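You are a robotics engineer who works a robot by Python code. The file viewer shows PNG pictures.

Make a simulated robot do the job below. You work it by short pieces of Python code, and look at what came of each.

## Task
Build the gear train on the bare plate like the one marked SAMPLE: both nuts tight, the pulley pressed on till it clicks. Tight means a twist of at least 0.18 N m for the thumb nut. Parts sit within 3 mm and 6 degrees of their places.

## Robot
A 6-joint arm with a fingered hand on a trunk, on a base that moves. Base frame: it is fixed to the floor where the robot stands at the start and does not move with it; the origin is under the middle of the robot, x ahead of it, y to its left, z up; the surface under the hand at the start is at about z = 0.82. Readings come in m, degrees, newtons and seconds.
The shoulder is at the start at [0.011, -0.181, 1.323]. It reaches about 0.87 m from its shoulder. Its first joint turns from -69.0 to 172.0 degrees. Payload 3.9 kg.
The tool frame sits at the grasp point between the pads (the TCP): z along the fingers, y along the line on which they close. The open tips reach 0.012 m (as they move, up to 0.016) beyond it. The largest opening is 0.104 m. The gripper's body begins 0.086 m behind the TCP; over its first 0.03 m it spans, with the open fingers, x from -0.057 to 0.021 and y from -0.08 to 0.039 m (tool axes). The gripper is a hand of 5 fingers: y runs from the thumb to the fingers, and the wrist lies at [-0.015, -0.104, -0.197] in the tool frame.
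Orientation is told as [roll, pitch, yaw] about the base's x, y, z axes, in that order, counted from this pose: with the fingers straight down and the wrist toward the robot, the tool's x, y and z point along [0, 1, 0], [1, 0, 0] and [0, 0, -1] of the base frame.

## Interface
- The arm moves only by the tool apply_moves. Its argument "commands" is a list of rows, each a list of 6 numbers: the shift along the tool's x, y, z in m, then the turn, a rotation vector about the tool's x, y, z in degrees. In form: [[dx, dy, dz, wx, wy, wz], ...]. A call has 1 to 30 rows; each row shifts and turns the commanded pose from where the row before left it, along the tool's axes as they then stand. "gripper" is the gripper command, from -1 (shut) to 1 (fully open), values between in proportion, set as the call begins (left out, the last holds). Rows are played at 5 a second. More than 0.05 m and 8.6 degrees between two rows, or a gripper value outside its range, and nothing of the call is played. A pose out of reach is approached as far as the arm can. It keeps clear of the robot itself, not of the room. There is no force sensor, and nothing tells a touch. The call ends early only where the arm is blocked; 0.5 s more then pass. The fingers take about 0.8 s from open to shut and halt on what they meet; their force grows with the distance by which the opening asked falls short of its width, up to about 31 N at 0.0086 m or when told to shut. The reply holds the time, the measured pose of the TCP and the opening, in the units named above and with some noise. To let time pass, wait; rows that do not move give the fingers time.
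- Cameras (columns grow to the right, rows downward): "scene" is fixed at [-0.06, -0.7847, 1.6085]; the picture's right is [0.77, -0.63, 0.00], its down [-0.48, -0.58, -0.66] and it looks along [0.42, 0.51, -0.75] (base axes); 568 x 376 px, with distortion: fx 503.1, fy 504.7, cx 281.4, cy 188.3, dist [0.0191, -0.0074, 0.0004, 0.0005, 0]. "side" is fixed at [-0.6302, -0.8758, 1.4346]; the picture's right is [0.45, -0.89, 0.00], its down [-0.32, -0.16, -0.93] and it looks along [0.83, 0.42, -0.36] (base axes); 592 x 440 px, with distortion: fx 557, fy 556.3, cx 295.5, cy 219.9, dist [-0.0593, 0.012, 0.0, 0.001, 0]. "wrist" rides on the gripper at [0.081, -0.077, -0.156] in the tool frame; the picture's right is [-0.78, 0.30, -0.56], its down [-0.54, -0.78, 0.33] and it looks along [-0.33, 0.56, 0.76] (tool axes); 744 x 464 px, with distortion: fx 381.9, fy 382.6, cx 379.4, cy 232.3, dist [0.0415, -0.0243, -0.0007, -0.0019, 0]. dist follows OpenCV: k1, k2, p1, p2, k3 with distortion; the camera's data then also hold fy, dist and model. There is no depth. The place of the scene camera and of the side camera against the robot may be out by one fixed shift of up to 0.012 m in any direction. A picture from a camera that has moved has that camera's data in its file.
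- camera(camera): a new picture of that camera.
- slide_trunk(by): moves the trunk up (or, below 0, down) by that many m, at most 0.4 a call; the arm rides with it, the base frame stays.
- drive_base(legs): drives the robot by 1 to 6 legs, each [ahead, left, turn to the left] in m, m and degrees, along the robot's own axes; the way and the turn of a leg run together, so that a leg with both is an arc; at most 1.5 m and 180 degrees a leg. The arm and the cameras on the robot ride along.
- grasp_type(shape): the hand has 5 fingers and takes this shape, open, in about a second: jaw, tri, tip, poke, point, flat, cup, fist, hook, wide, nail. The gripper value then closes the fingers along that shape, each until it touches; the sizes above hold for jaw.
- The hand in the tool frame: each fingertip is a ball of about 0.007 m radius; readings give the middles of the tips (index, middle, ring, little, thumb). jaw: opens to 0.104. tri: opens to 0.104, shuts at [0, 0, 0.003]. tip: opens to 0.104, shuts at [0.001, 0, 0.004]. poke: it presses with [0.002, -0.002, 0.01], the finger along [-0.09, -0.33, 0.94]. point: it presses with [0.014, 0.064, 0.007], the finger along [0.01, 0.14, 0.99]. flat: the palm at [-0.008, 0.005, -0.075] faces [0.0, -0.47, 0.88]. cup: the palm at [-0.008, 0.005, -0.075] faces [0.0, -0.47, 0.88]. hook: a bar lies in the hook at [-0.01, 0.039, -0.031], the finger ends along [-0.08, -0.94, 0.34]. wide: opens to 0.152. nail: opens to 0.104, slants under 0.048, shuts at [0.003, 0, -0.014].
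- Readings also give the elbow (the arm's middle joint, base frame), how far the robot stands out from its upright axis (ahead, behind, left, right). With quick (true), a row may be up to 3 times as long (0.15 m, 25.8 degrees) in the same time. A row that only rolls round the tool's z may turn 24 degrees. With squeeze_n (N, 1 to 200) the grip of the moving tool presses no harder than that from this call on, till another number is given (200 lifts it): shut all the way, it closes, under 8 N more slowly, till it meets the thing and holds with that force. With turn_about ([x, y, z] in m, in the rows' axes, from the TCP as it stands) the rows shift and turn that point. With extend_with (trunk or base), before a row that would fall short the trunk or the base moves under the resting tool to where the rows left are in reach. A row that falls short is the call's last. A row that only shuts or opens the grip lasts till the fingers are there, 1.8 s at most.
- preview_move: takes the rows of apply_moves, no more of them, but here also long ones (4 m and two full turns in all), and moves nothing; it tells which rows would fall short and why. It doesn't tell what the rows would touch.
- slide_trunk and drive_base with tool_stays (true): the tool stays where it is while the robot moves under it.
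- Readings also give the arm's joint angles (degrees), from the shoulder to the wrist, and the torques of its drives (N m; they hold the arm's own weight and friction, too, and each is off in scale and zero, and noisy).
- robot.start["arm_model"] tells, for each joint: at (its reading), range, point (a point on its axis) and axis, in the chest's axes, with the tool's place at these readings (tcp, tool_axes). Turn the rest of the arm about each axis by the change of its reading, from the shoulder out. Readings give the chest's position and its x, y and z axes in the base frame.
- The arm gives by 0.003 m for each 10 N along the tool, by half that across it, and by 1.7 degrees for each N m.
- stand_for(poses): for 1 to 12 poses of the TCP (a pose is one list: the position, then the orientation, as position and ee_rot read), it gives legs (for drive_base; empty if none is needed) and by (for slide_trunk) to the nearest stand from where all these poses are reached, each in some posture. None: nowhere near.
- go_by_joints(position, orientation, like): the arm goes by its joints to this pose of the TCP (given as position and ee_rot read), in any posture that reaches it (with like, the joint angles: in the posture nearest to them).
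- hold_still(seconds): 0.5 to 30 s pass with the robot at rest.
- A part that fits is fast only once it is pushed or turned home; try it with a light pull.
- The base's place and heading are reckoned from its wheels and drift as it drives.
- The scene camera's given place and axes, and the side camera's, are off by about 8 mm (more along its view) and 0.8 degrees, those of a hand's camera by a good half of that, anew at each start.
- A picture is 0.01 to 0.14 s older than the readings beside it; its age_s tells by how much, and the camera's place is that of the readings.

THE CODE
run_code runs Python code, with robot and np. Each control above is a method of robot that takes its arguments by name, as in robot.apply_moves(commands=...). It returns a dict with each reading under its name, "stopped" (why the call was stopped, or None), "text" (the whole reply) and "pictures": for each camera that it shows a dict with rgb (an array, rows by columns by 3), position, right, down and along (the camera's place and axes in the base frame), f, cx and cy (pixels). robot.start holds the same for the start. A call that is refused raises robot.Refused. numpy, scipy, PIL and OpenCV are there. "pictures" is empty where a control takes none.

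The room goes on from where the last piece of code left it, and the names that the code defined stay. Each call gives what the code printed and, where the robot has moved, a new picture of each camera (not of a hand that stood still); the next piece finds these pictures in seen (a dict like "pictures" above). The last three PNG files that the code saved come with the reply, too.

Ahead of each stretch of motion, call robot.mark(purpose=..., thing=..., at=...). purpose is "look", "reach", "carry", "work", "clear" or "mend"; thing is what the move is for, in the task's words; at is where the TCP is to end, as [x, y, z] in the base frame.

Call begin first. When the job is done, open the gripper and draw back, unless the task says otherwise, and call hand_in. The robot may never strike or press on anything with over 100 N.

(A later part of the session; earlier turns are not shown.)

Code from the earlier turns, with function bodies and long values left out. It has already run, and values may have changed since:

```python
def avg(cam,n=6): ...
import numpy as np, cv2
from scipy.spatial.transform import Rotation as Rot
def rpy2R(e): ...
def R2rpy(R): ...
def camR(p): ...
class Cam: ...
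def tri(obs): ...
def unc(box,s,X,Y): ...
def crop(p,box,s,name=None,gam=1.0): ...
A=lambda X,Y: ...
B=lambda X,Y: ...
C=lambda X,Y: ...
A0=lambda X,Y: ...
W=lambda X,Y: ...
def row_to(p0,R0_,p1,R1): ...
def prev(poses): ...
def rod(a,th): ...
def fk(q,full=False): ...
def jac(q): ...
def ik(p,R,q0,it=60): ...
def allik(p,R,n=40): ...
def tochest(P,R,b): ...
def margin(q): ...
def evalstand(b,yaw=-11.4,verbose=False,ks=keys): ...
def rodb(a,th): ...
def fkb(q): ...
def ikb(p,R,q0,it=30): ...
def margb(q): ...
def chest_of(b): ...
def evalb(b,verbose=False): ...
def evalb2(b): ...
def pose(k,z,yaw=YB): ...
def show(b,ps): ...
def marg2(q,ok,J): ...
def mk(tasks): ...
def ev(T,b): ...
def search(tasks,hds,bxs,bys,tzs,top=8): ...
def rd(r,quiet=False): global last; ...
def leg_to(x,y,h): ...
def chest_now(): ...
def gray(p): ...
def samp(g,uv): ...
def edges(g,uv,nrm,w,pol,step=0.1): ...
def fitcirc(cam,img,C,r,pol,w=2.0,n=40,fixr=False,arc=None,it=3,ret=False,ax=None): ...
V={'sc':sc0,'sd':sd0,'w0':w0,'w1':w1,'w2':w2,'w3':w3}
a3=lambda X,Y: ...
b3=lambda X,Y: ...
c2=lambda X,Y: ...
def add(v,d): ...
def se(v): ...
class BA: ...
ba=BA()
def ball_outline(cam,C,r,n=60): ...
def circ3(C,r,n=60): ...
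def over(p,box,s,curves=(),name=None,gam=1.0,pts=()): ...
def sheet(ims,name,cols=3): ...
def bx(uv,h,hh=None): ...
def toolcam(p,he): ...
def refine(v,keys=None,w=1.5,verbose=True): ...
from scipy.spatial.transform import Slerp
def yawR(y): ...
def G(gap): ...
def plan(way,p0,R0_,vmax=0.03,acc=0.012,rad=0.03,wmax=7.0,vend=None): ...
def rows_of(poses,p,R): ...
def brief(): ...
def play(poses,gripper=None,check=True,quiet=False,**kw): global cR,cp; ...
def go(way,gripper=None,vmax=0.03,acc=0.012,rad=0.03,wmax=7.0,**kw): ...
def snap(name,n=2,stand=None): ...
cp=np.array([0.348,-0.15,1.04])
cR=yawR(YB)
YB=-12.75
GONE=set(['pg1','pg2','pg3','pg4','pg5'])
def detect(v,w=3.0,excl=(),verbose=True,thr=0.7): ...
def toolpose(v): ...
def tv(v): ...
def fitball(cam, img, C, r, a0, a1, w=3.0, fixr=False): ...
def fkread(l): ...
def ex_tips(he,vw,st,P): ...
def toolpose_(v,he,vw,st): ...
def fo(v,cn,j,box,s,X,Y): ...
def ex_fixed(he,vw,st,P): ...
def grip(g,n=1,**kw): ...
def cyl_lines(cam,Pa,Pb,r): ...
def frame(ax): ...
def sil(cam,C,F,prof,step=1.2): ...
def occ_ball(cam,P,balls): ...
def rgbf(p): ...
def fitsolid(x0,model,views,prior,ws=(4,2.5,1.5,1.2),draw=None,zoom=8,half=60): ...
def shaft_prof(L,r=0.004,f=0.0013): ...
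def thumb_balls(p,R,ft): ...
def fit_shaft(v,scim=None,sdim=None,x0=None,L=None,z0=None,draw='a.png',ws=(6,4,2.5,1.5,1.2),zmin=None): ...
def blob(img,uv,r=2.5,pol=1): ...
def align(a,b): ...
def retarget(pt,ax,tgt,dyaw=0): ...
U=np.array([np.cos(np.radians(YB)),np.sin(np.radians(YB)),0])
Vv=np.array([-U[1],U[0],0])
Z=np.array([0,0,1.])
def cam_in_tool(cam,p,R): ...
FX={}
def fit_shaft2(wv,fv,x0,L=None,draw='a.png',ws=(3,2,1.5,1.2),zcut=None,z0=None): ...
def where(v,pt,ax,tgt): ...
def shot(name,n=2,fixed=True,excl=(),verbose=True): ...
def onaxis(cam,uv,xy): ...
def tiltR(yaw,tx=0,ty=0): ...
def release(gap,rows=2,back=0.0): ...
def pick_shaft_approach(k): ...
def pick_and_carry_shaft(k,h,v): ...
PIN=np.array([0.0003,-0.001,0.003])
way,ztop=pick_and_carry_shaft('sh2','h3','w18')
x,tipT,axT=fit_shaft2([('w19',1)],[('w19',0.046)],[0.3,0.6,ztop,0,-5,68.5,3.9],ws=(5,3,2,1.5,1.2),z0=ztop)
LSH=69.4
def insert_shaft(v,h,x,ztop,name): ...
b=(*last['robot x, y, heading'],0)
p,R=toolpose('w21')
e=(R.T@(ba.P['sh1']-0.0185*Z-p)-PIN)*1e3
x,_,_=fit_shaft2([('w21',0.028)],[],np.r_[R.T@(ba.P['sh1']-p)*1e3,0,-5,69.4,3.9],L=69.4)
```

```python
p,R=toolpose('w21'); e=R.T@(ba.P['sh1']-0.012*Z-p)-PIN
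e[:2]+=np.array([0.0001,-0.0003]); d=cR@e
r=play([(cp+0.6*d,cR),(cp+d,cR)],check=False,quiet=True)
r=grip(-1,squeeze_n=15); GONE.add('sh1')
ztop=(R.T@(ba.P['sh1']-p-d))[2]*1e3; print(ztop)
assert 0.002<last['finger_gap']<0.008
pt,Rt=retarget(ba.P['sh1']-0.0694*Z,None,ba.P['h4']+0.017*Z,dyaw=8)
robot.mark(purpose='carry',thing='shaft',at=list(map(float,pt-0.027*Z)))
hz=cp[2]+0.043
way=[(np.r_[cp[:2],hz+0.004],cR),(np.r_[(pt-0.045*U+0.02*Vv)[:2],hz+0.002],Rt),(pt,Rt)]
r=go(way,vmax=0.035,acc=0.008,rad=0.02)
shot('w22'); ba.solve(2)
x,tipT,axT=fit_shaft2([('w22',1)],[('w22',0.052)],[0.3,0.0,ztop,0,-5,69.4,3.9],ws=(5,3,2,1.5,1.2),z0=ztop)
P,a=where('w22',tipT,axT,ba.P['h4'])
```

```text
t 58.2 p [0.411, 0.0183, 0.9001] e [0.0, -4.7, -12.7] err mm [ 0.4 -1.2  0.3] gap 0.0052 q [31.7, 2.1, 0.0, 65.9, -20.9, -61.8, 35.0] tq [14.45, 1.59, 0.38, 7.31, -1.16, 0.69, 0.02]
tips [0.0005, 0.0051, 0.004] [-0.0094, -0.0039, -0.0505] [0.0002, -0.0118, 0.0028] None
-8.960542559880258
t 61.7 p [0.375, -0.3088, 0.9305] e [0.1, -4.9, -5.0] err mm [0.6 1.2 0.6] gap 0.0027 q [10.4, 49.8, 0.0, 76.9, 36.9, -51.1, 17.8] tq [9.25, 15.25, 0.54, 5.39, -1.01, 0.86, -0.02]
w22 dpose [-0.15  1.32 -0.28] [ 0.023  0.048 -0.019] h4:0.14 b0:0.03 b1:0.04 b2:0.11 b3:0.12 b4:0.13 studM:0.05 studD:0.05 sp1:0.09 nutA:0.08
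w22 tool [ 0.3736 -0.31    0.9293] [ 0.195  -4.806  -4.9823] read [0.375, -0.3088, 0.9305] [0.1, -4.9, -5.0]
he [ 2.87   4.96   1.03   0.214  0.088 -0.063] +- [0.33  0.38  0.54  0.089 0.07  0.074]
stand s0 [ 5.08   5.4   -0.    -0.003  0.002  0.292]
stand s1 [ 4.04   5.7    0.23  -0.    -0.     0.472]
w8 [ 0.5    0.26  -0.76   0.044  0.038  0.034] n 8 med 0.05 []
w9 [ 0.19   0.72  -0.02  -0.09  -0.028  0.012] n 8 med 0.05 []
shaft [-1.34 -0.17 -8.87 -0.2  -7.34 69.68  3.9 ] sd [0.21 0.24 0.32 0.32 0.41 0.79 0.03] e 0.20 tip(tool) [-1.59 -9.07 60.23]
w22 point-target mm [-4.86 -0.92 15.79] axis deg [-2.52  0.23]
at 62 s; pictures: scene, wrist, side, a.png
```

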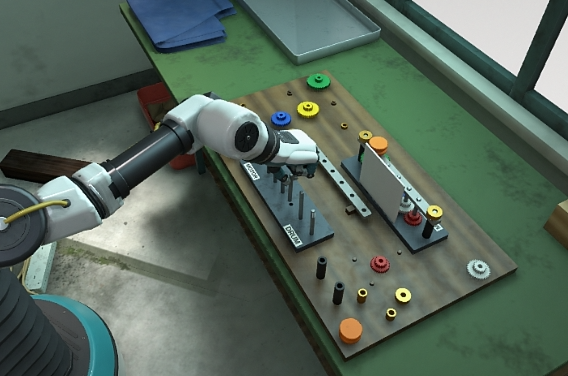

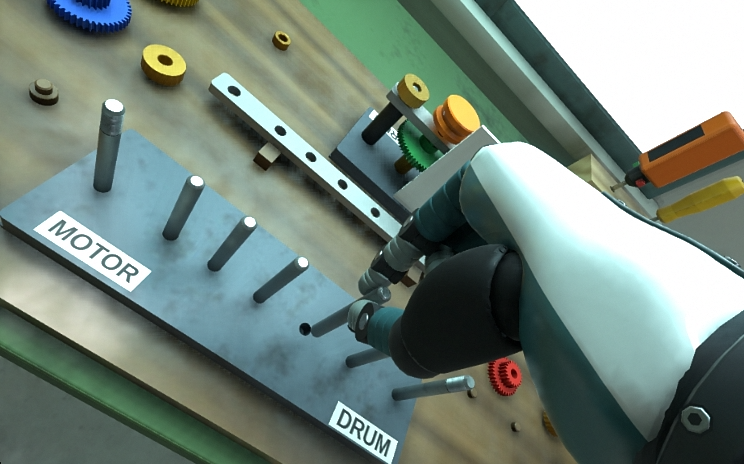

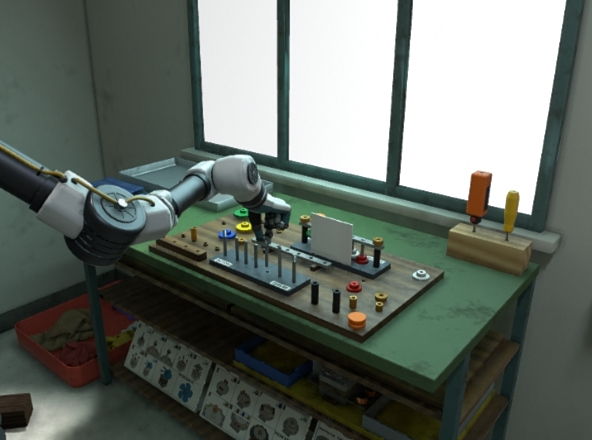

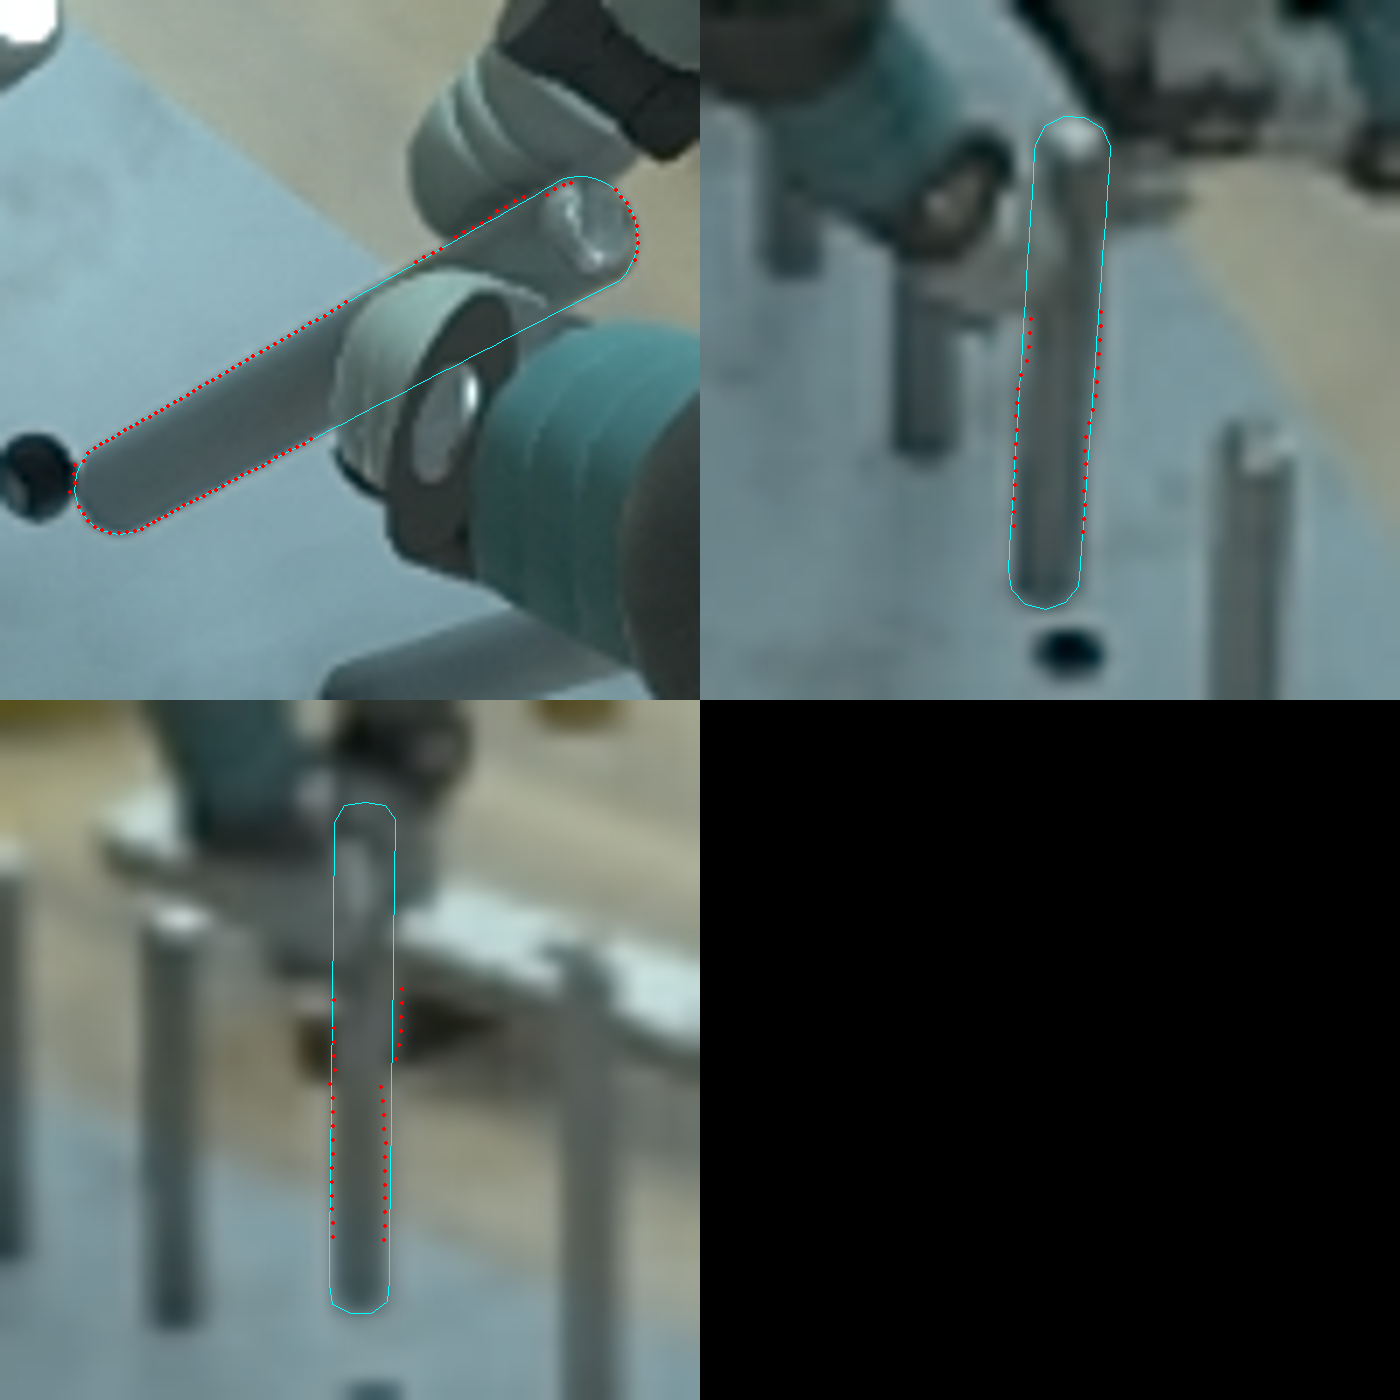

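```python
print(last['fingertips'])
insert_shaft('w22','h4',x,ztop,'w23'); print(last['fingertips'])
```

```text
[[0.0005, 0.0069, 0.0043], [-0.0098, -0.0026, -0.0589], [-0.0256, -0.0053, -0.0659], [-0.037, -0.005, -0.0709], [-0.0002, -0.0113, 0.0025]]
shaft [-1.4  -0.1  -8.78 -0.1  -7.48 69.4   3.89] sd [0.18 0.21 0.3  0.14 0.17 0.05 0.03] e 0.21 tip(tool) [-1.52 -9.13 60.03]
w22 point-target mm [-4.93 -0.84 15.99] axis deg [-2.65  0.35]
t 63.6 p [0.3767, -0.3101, 0.9126] e [-0.2, -7.8, -4.7] err mm [ 0.2 -1.3  4. ] gap 0.0051 q [9.8, 47.5, 0.0, 74.5, 34.1, -45.5, 17.4] tq [6.65, 11.12, 0.43, 3.17, -0.5, 0.13, -0.12]
w23 dpose [-0.12 -0.75 -0.39] [-0.027 -0.057 -0.016] b0:0.06 b1:0.09 b2:0.08 b3:0.06 b4:0.02 studM:0.02 studD:0.04 sp1:0.05 nutA:0.05
w23 tool [ 0.3771 -0.31    0.9123] [-0.1366 -7.7804 -4.8192] read [0.3767, -0.3101, 0.9126] [-0.2, -7.8, -4.7]
z lag mm 3.6885579240409916
shaft [-1.06  0.48 -8.78 -2.54 -4.09 69.4   4.  ] sd [0.34 0.38 0.3  2.67 3.55 0.05 0.1 ] e 0.03 tip(tool) [-4.13 -4.46 60.37]
top [ 0.3752 -0.3099  0.9227]
[[0.002, 0.0072, 0.003], [-0.0098, -0.0026, -0.0589], [-0.0256, -0.0053, -0.0659], [-0.037, -0.005, -0.0709], [0.0001, -0.0099, 0.0021]]
at 64 s; pictures: scene, wrist, side, a.png
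```

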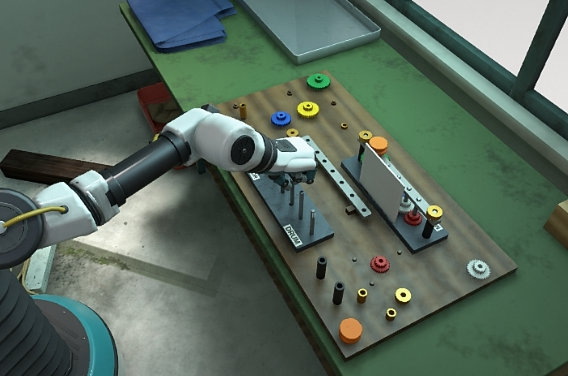

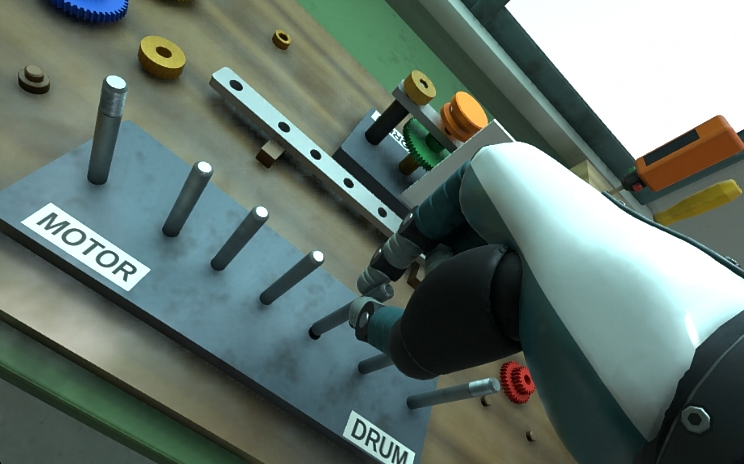

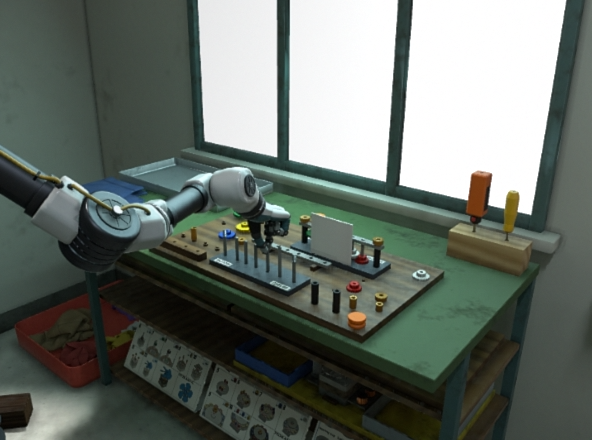

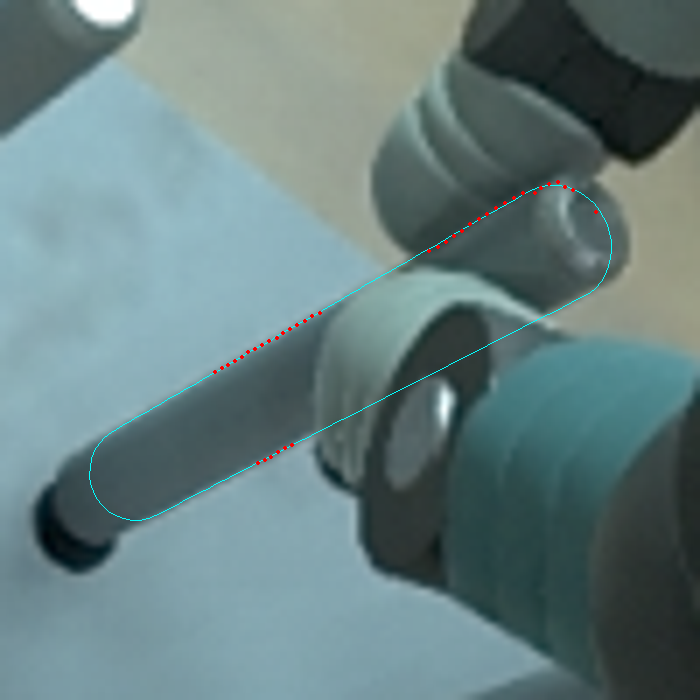

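```python
robot.mark(purpose='mend',thing='shaft',at=list(map(float,cp+0.008*Z)))
r=play([(cp+0.004*Z,cR),(cp+0.0075*Z,cR)],check=False); print(last['fingertips'])
shot('w24')
x,tipT,axT=fit_shaft2([('w24',0.052)],[('w24',0.054)],[-2,0.5,-10,0,-6,69.4,3.9],ws=(4,3,2,1.5,1.2),L=69.4,z0=-10)
P,a=where('w24',tipT,axT,ba.P['h4'])
c=ba.cam('w24')
over(V['w24'],bx(c.proj(ba.P['h4']),22),24,[c.proj(circ3(ba.P['h4'],0.0042)),c.proj(circ3(P+0.0013*Z,0.004))],'b.png',gam=0.6)
```

```text
t 64.5 p [0.377, -0.3092, 0.9158] e [-0.2, -7.5, -4.9] err mm [ 0.5 -0.4 -0.3] gap 0.0 q [9.2, 48.3, 0.0, 75.6, 34.4, -46.2, 18.3] tq [9.48, 14.1, 0.7, 5.21, -0.88, 0.76, -0.05]
[[0.001, 0.0046, 0.0043], [-0.009, -0.0039, -0.0473], [-0.0249, -0.0066, -0.0561], [-0.0355, -0.0079, -0.061], [-0.0012, -0.0071, 0.0031]]
w24 dpose [ 0.4  -1.03  1.09] [ 0.113 -0.041  0.046] b0:0.07 b1:0.02 b2:0.10 b3:0.02 b4:0.01 studM:0.01 studD:0.01 sp1:0.11 nutA:0.04
w24 tool [ 0.3764 -0.3105  0.9165] [-0.0733 -7.538  -4.9265] read [0.377, -0.3092, 0.9158] [-0.2, -7.5, -4.9]
shaft [ -6.13   1.45 -10.     3.07  -6.9   69.4    4.41] sd [0.36 0.29 0.3  0.66 0.68 0.05 0.13] e 0.00 tip(tool) [-2.45 -6.88 58.8 ]
w24 point-target mm [ 2.65 -2.43  4.41] axis deg [0.89 2.9 ]
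at 65 s; pictures: scene, wrist, side, a.png, b.png
```

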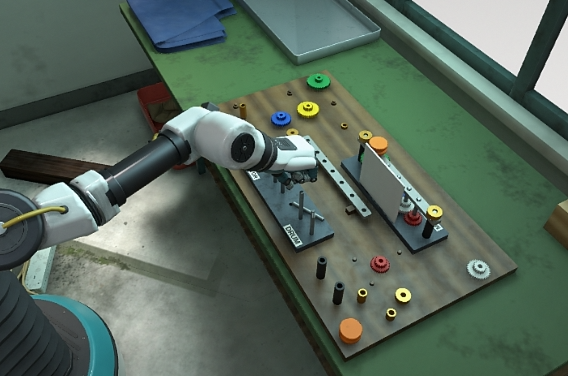

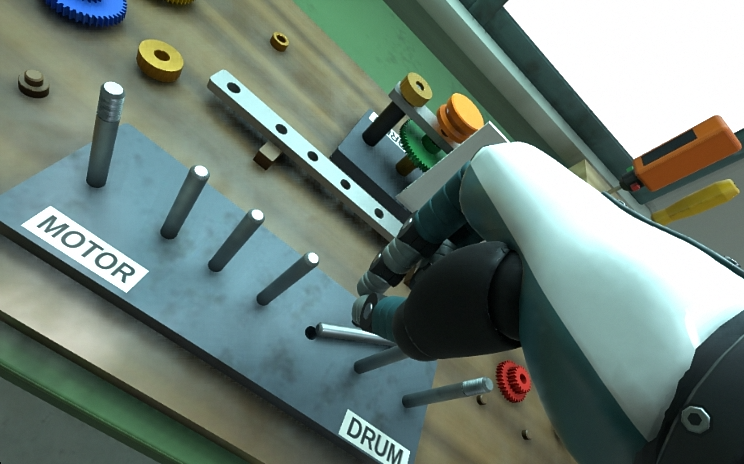

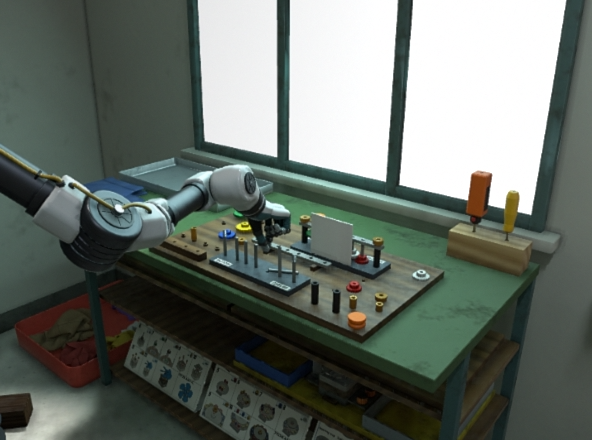

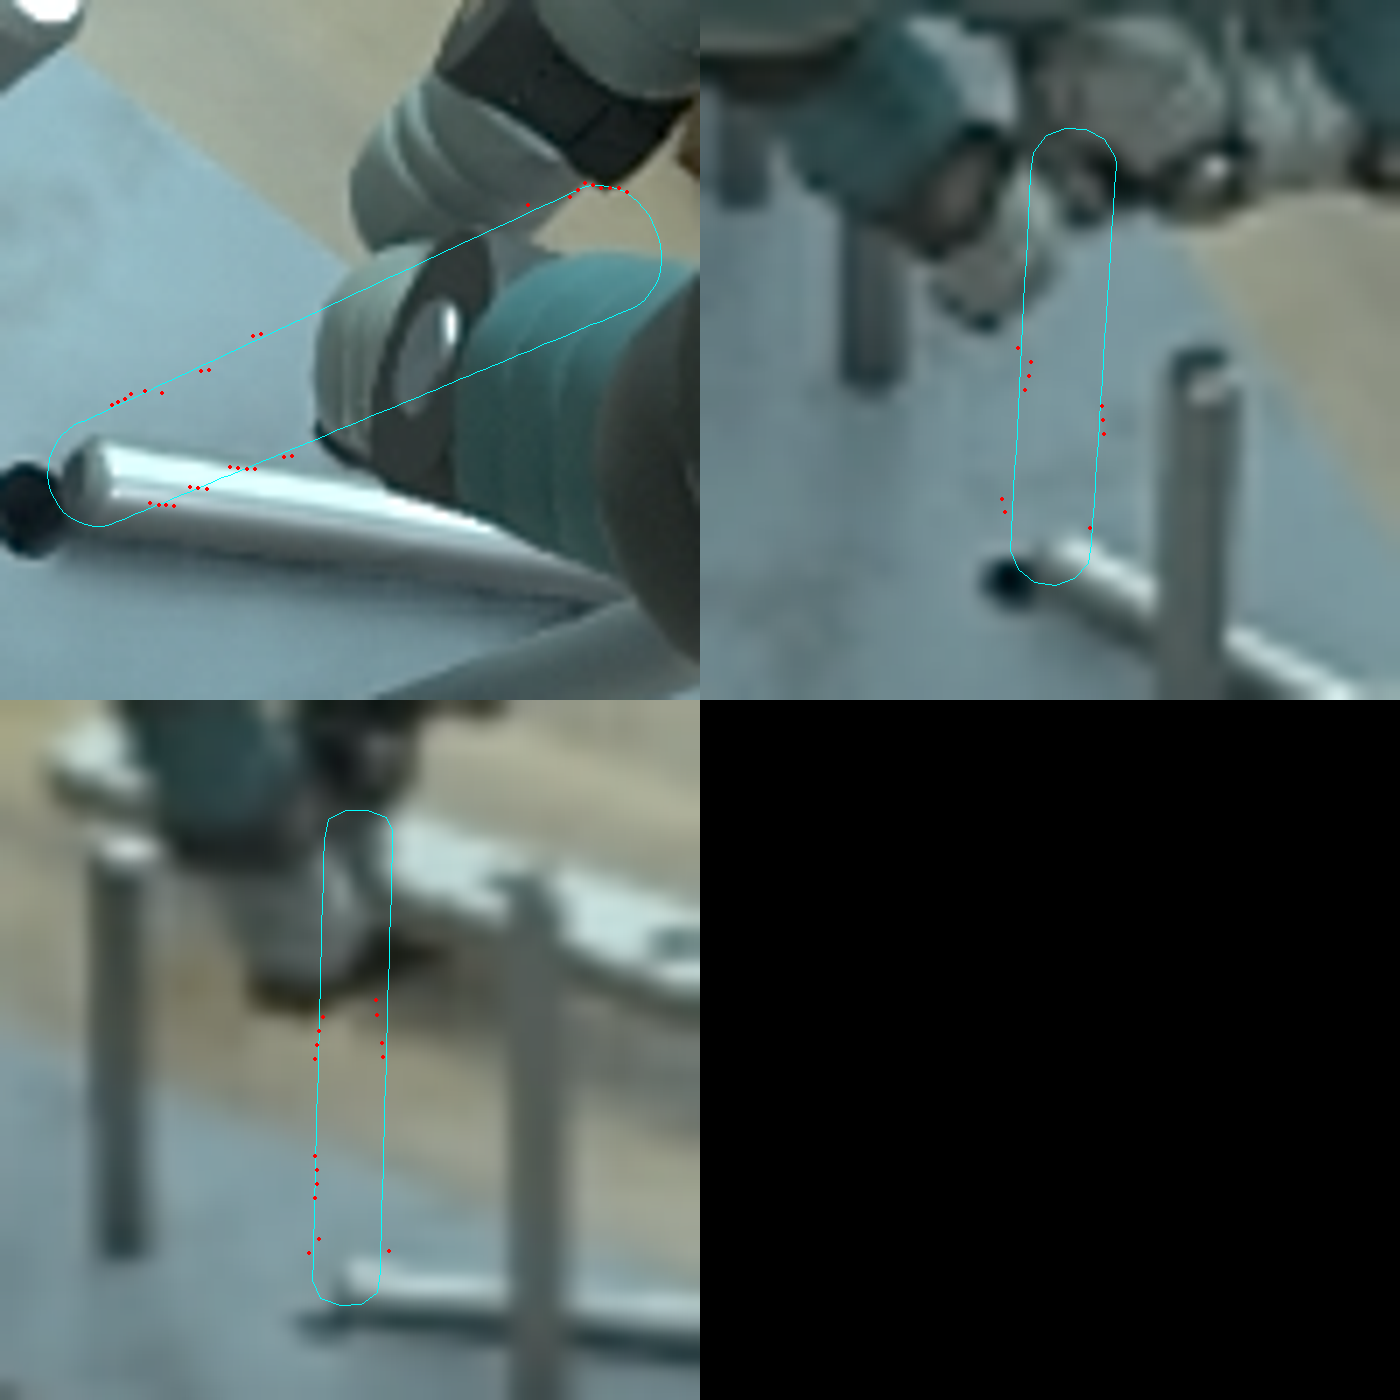

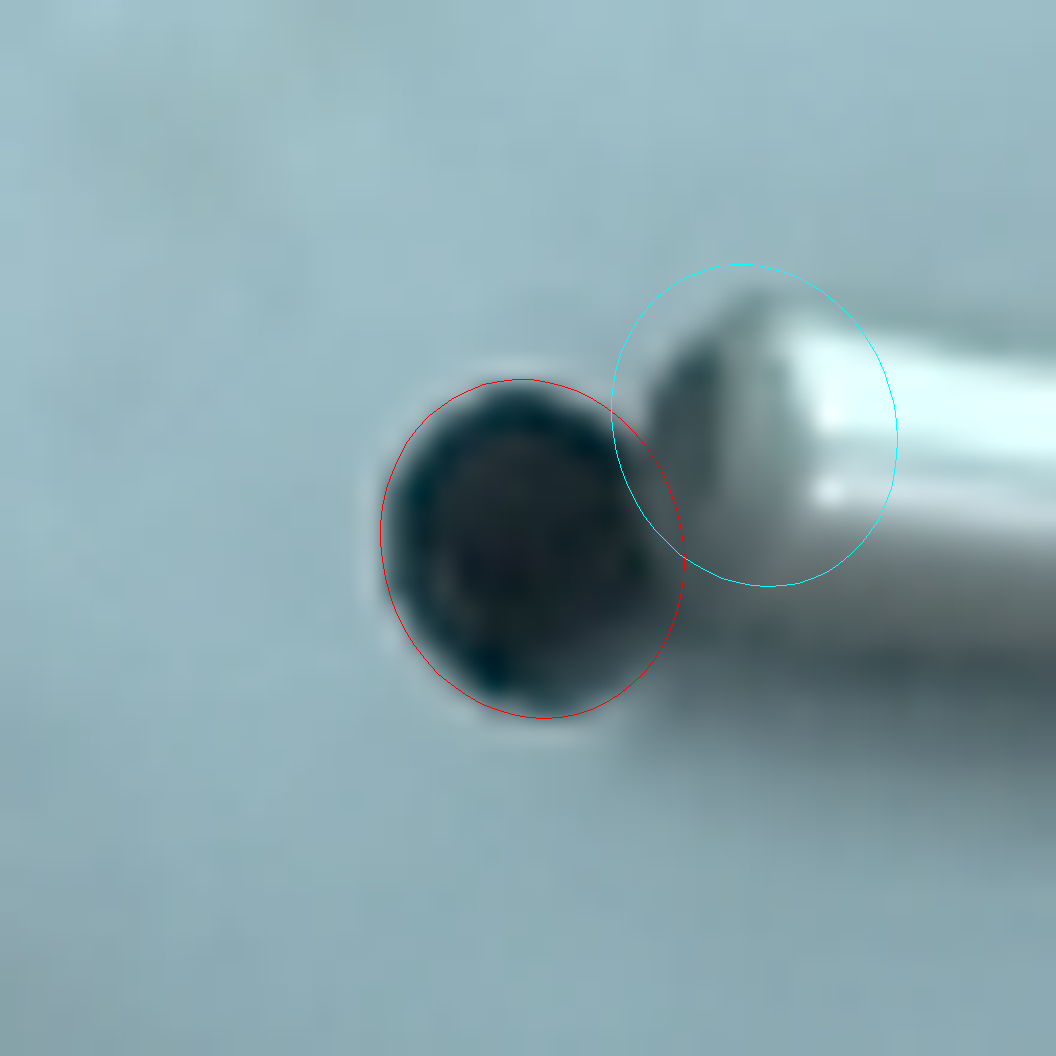

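```python
shot('w25',3)
sheet([crop(FX['w25'][0],(265,170,355,250),8,gam=0.7),crop(FX['w25'][1],(245,235,335,300),8,gam=0.7)],'a.png',2)
crop(V['w25'],(280,270,520,440),6,'b.png',gam=0.7)
```

```text
w25 dpose [ 0.41 -1.03  1.08] [ 0.11  -0.043  0.047] b0:0.08 b1:0.02 b2:0.08 b3:0.03 b4:0.01 studM:0.01 studD:0.01 sp1:0.12 nutA:0.04
w25 tool [ 0.3764 -0.3105  0.9165] [-0.076  -7.5404 -4.9252] read [0.377, -0.3092, 0.9158] [-0.2, -7.5, -4.9]
at 65 s; pictures: a.png, b.png
```

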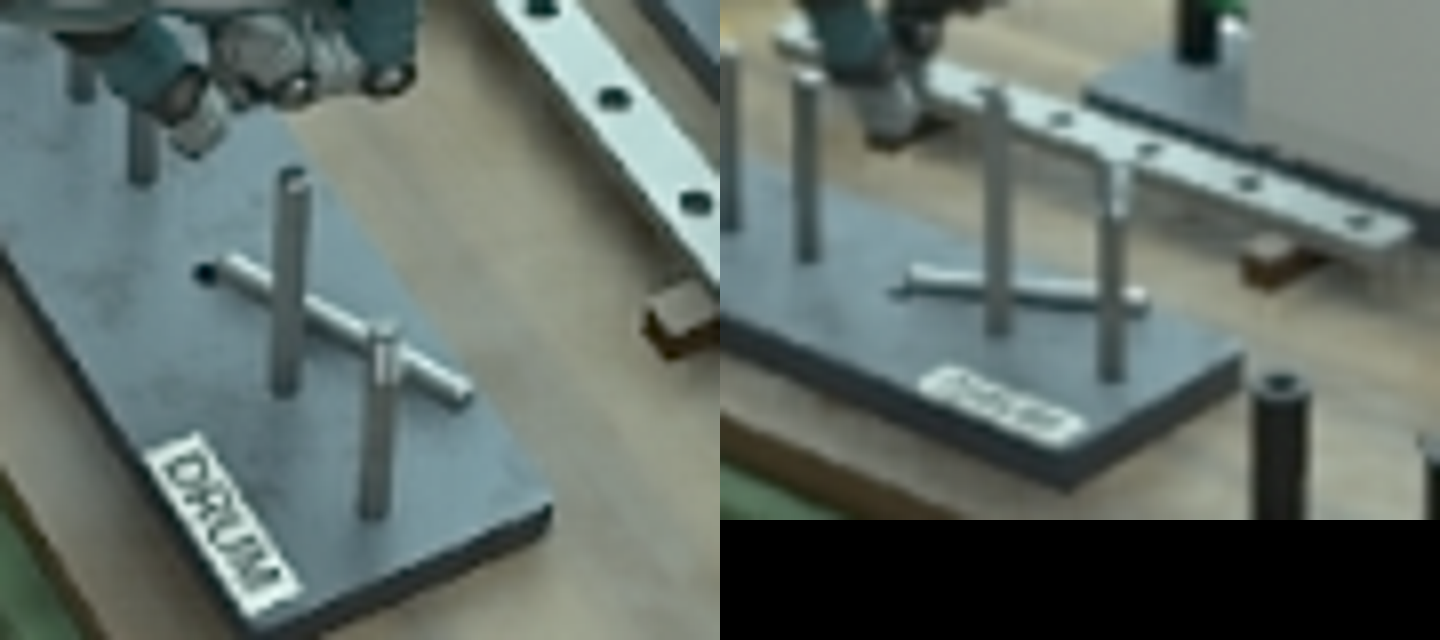

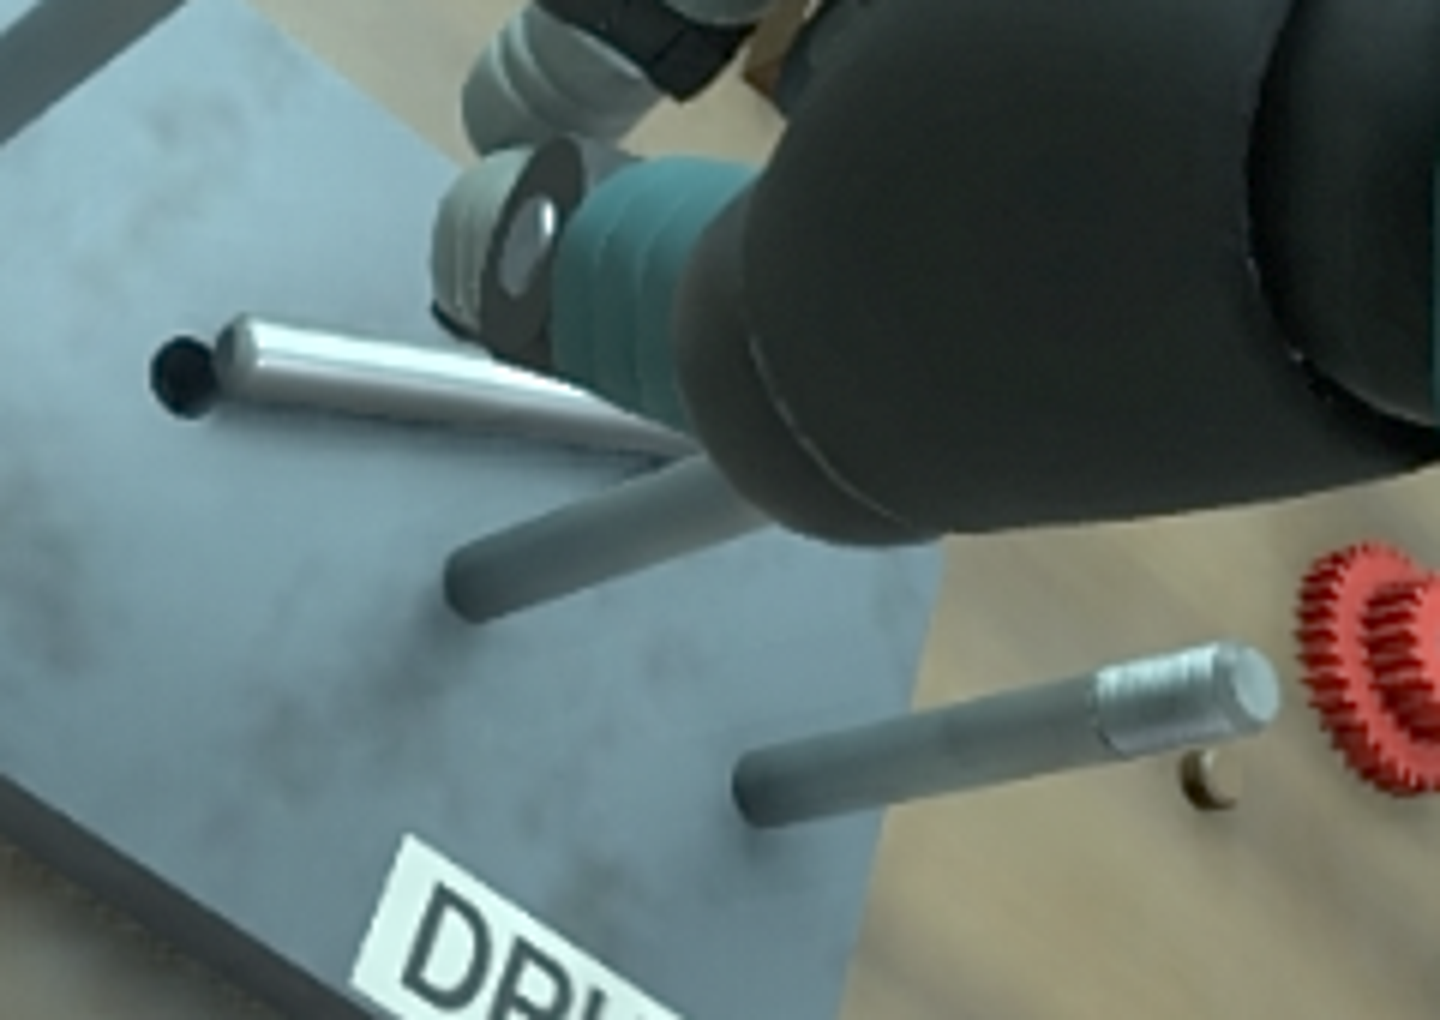

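```python
zp=ba.P['h4'][2]
A_=ba.cam('sc').onz(np.array([292.3,202.8]),zp+0.004); B_=ba.cam('sc').onz(np.array([323.2,219.4]),zp+0.004)
def lying_model(x):
    a=np.array([np.cos(np.radians(x[2])),np.sin(np.radians(x[2])),0]); F=np.c_[np.cross(Z,a),Z,a]
    return np.r_[x[:2]*1e-3,zp+0.004],F,shaft_prof(x[3]*1e-3)
d=B_-A_; x0=np.r_[A_[:2]*1e3,np.degrees(np.arctan2(d[1],d[0])),70]
def notbehind(cam,P,ks,r=0.0065):
    m=np.ones(len(P),bool); d=P-cam.t
    for k in ks:
        q=ba.P[k][:2]-cam.t[:2]; dd=d[:,:2]/np.linalg.norm(d[:,:2],axis=1,keepdims=True); m&=np.abs(dd[:,0]*q[1]-dd[:,1]*q[0])>r
    return m
cs,cd,cw=ba.cam('sc'),ba.cam('sd'),ba.cam('w25')
xl,sdl,e=fitsolid(x0,lying_model,[(cw,V['w25'],lambda L,P:(L[:,2]<0.025)&(L[:,2]>0.003),0.4,1),(cs,FX['w25'][0],lambda L,P:notbehind(cs,P,['drum','studD']),0.6,0.4),(cd,FX['w25'][1],lambda L,P:notbehind(cd,P,['drum','studD']),0.8,0.4)],lambda x:np.array([(x[3]-69.7)/0.3]),ws=(3,2,1.5),draw='a.png',zoom=6,half=55)
C,F,_=lying_model(xl); A_=C; B_=C+F[:,2]*xl[3]*1e-3
uv_=lambda P:np.round([(P-ba.P['h4'])@U*1e3,(P-ba.P['h4'])@Vv*1e3,(P[2]-zp)*1e3],1)
print(x0,xl,sdl,uv_(A_),uv_(B_))
for k in ['studM','h1','h2','h3','drum','studD','b0','b6','slA','red']: print(k,uv_(ba.P[k]))
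for px in ([265+553/8,170+506/8],[265+250/8,170+622/8]): print('plate corner',uv_(cs.onz(np.array(px),zp)))
ims=[]
for v in ('w12','w22'):
    p,R=toolpose(v)
    for im,cn in zip(FX[v],('sc','sd')):
        c=ba.cam(cn); ims.append(crop(im,bx(c.proj(p+R@[0,-0.02,-0.06]),45,42),8,gam=0.6))
sheet(ims,'b.png',2)
```

```text
[ 376.3166 -313.2576  -74.9576   70.    ] [ 376.0049 -313.7037  -75.3948   69.7234] [0.1596 0.4818 0.3373 0.2885] [ 2.2 -2.6  4. ] [ 34.2 -64.5   4. ]
studM [ -1.1 137.2  68. ]
h1 [-0.8 96.2  0. ]
h2 [-0.6 67.2  0.1]
h3 [-0.3 35.1  0.1]
drum [  0.4 -38.3  74.6]
studD [  0.8 -79.3  68. ]
b0 [112.3 136.8   5.8]
b6 [114.2 -79.6   5.8]
slA [ -24.1 -157.2   35.8]
red [  76.9 -189.2    7. ]
plate corner [ 38.6 -98.4   0. ]
plate corner [-38.6 -94.9   0. ]
at 65 s; pictures: a.png, b.png
```

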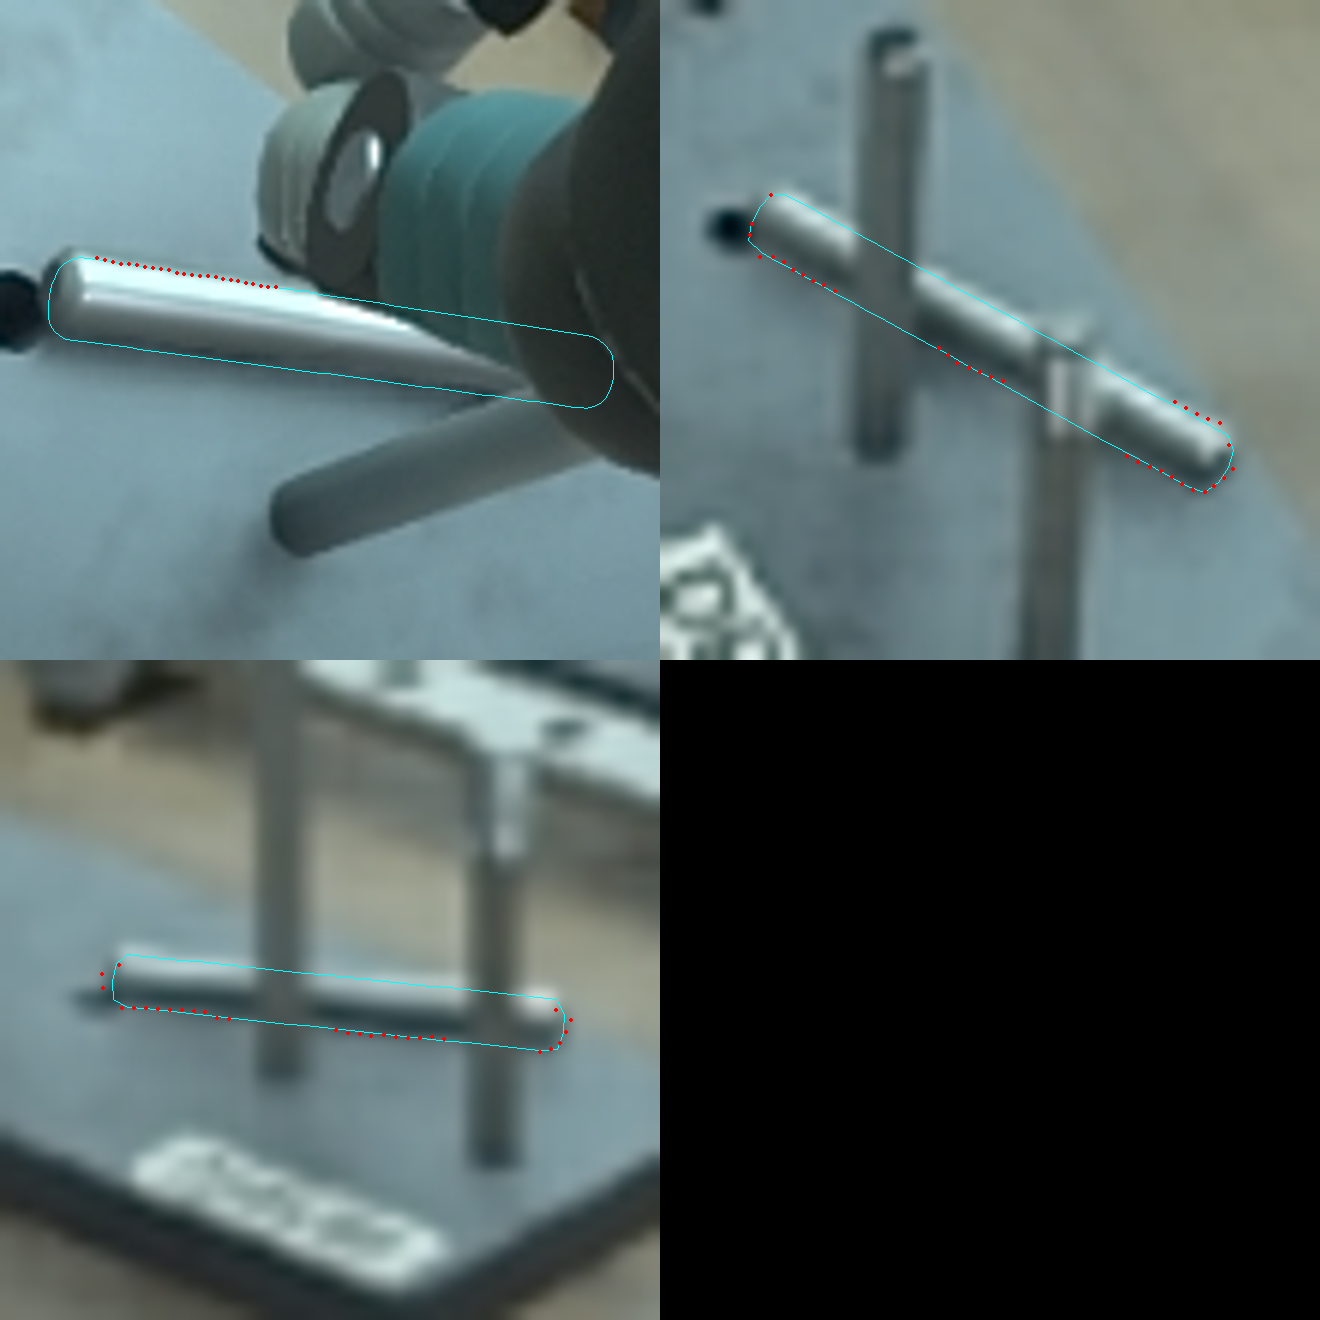

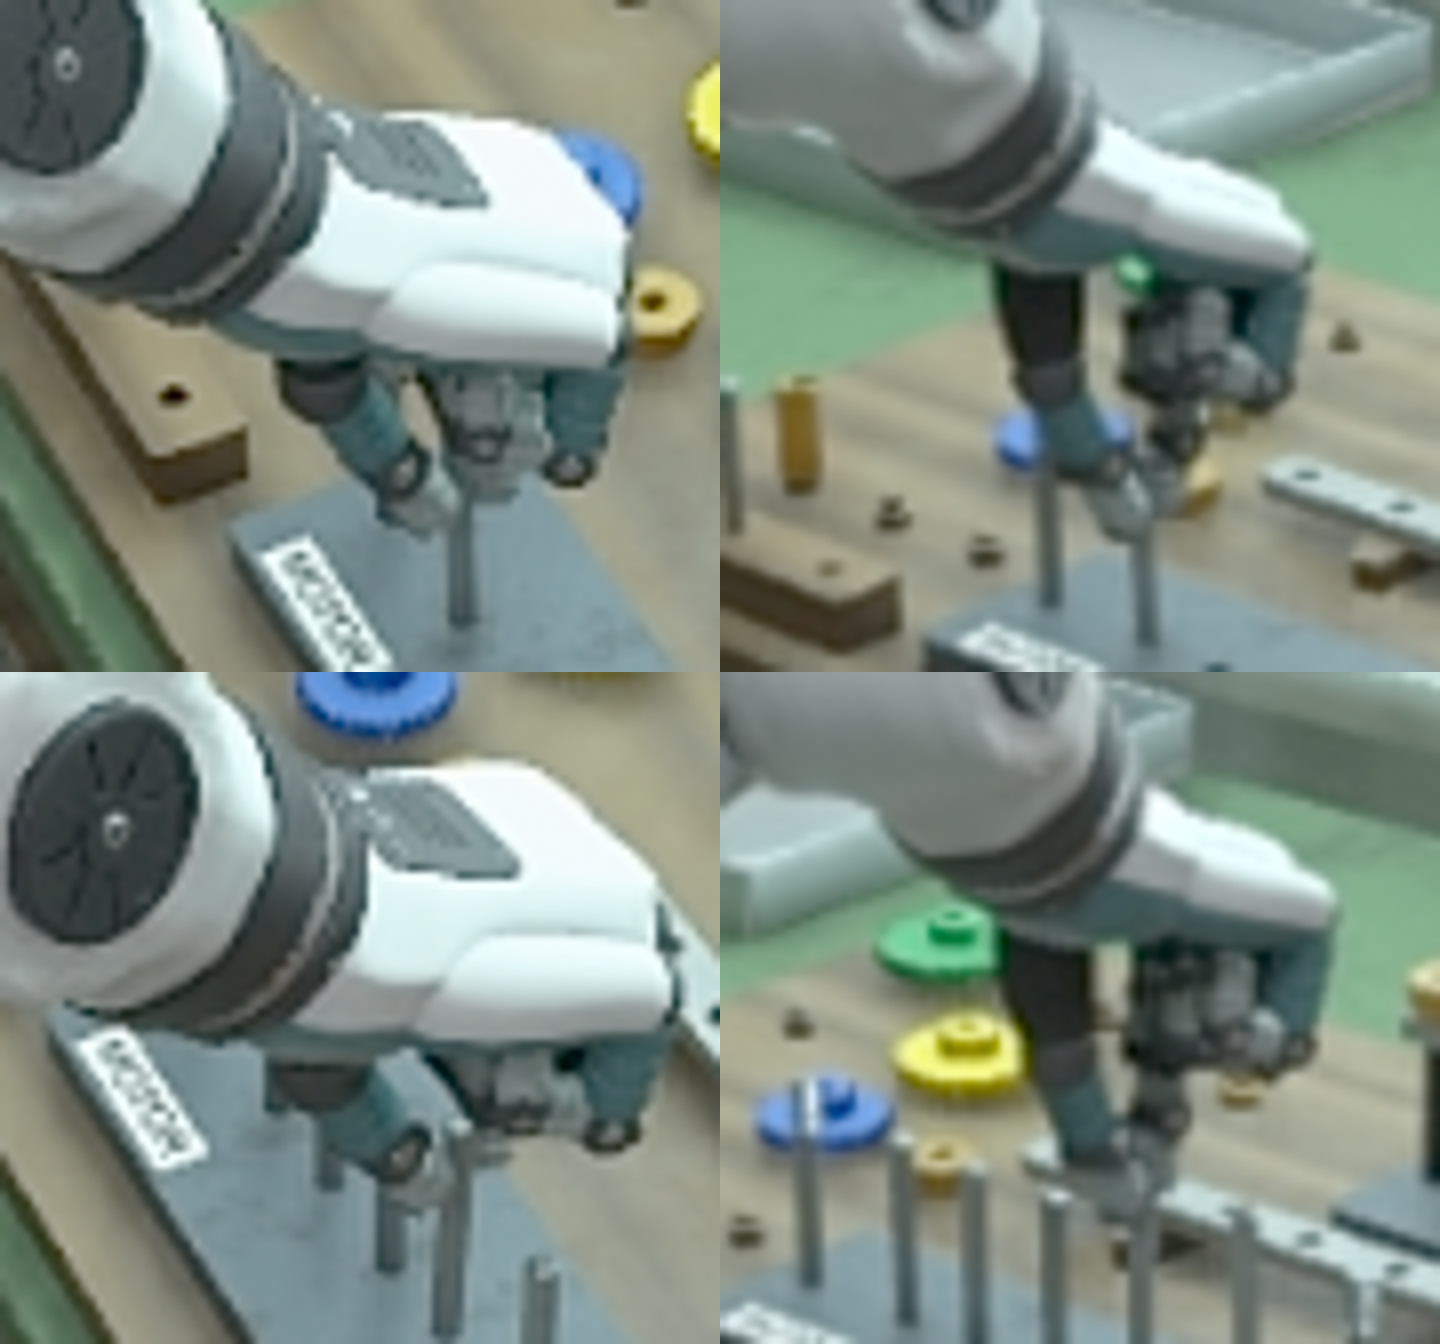

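```python
HM={'thumb':[(0,-9,2,7.7),(1,-20,-15,9),(2,-36,-42,11),(3,-38,-95,14)],
'index':[(1,8,4,6.3),(3,17,-11,7.5),(6,29,-32,8),(10,27,-75,9)],
'middle':[(-9,-2,-59,6.3),(-9,3,-42,7),(-9,27,-34,8),(-9,30,-75,9)],
'ring':[(-25,-5,-65,6.3),(-26,1,-48,7),(-27,25,-40,8),(-28,28,-78,9)],
'little':[(-37,-6,-71,6),(-39,0,-55,6.5),(-44,20,-48,7),(-46,22,-82,8)]}
def drawhand(HM,vs=('w12','w22'),name='b.png',wname='a.png'):
    ims=[];cols=['red','cyan','yellow','magenta','lime']
    def cv(c,p,R):
        o=[]
        for (k,ch),col in zip(HM.items(),cols):
            ch=np.array(ch)*1e-3; P=p+ch[:,:3]@R.T; o.append((c.proj(P),col)); o+=[(ball_outline(c,a,r),col) for a,r in zip(P,ch[:,3])]
        return o
    for v in vs:
        p,R=toolpose(v)
        for im,cn in zip(FX[v],('sc','sd')):
            c=ba.cam(cn); ims.append(over(im,bx(c.proj(p+R@[0,-0.005,-0.04]),32,30),11,cv(c,p,R),gam=0.6))
    sheet(ims,name,2)
    over(V[vs[0]],(330,120,600,400),4.5,cv(toolcam(V[vs[0]],ba.he),np.zeros(3),np.eye(3)),wname,gam=0.6)
drawhand(HM)
```

```text
at 65 s; pictures: b.png, a.png
```

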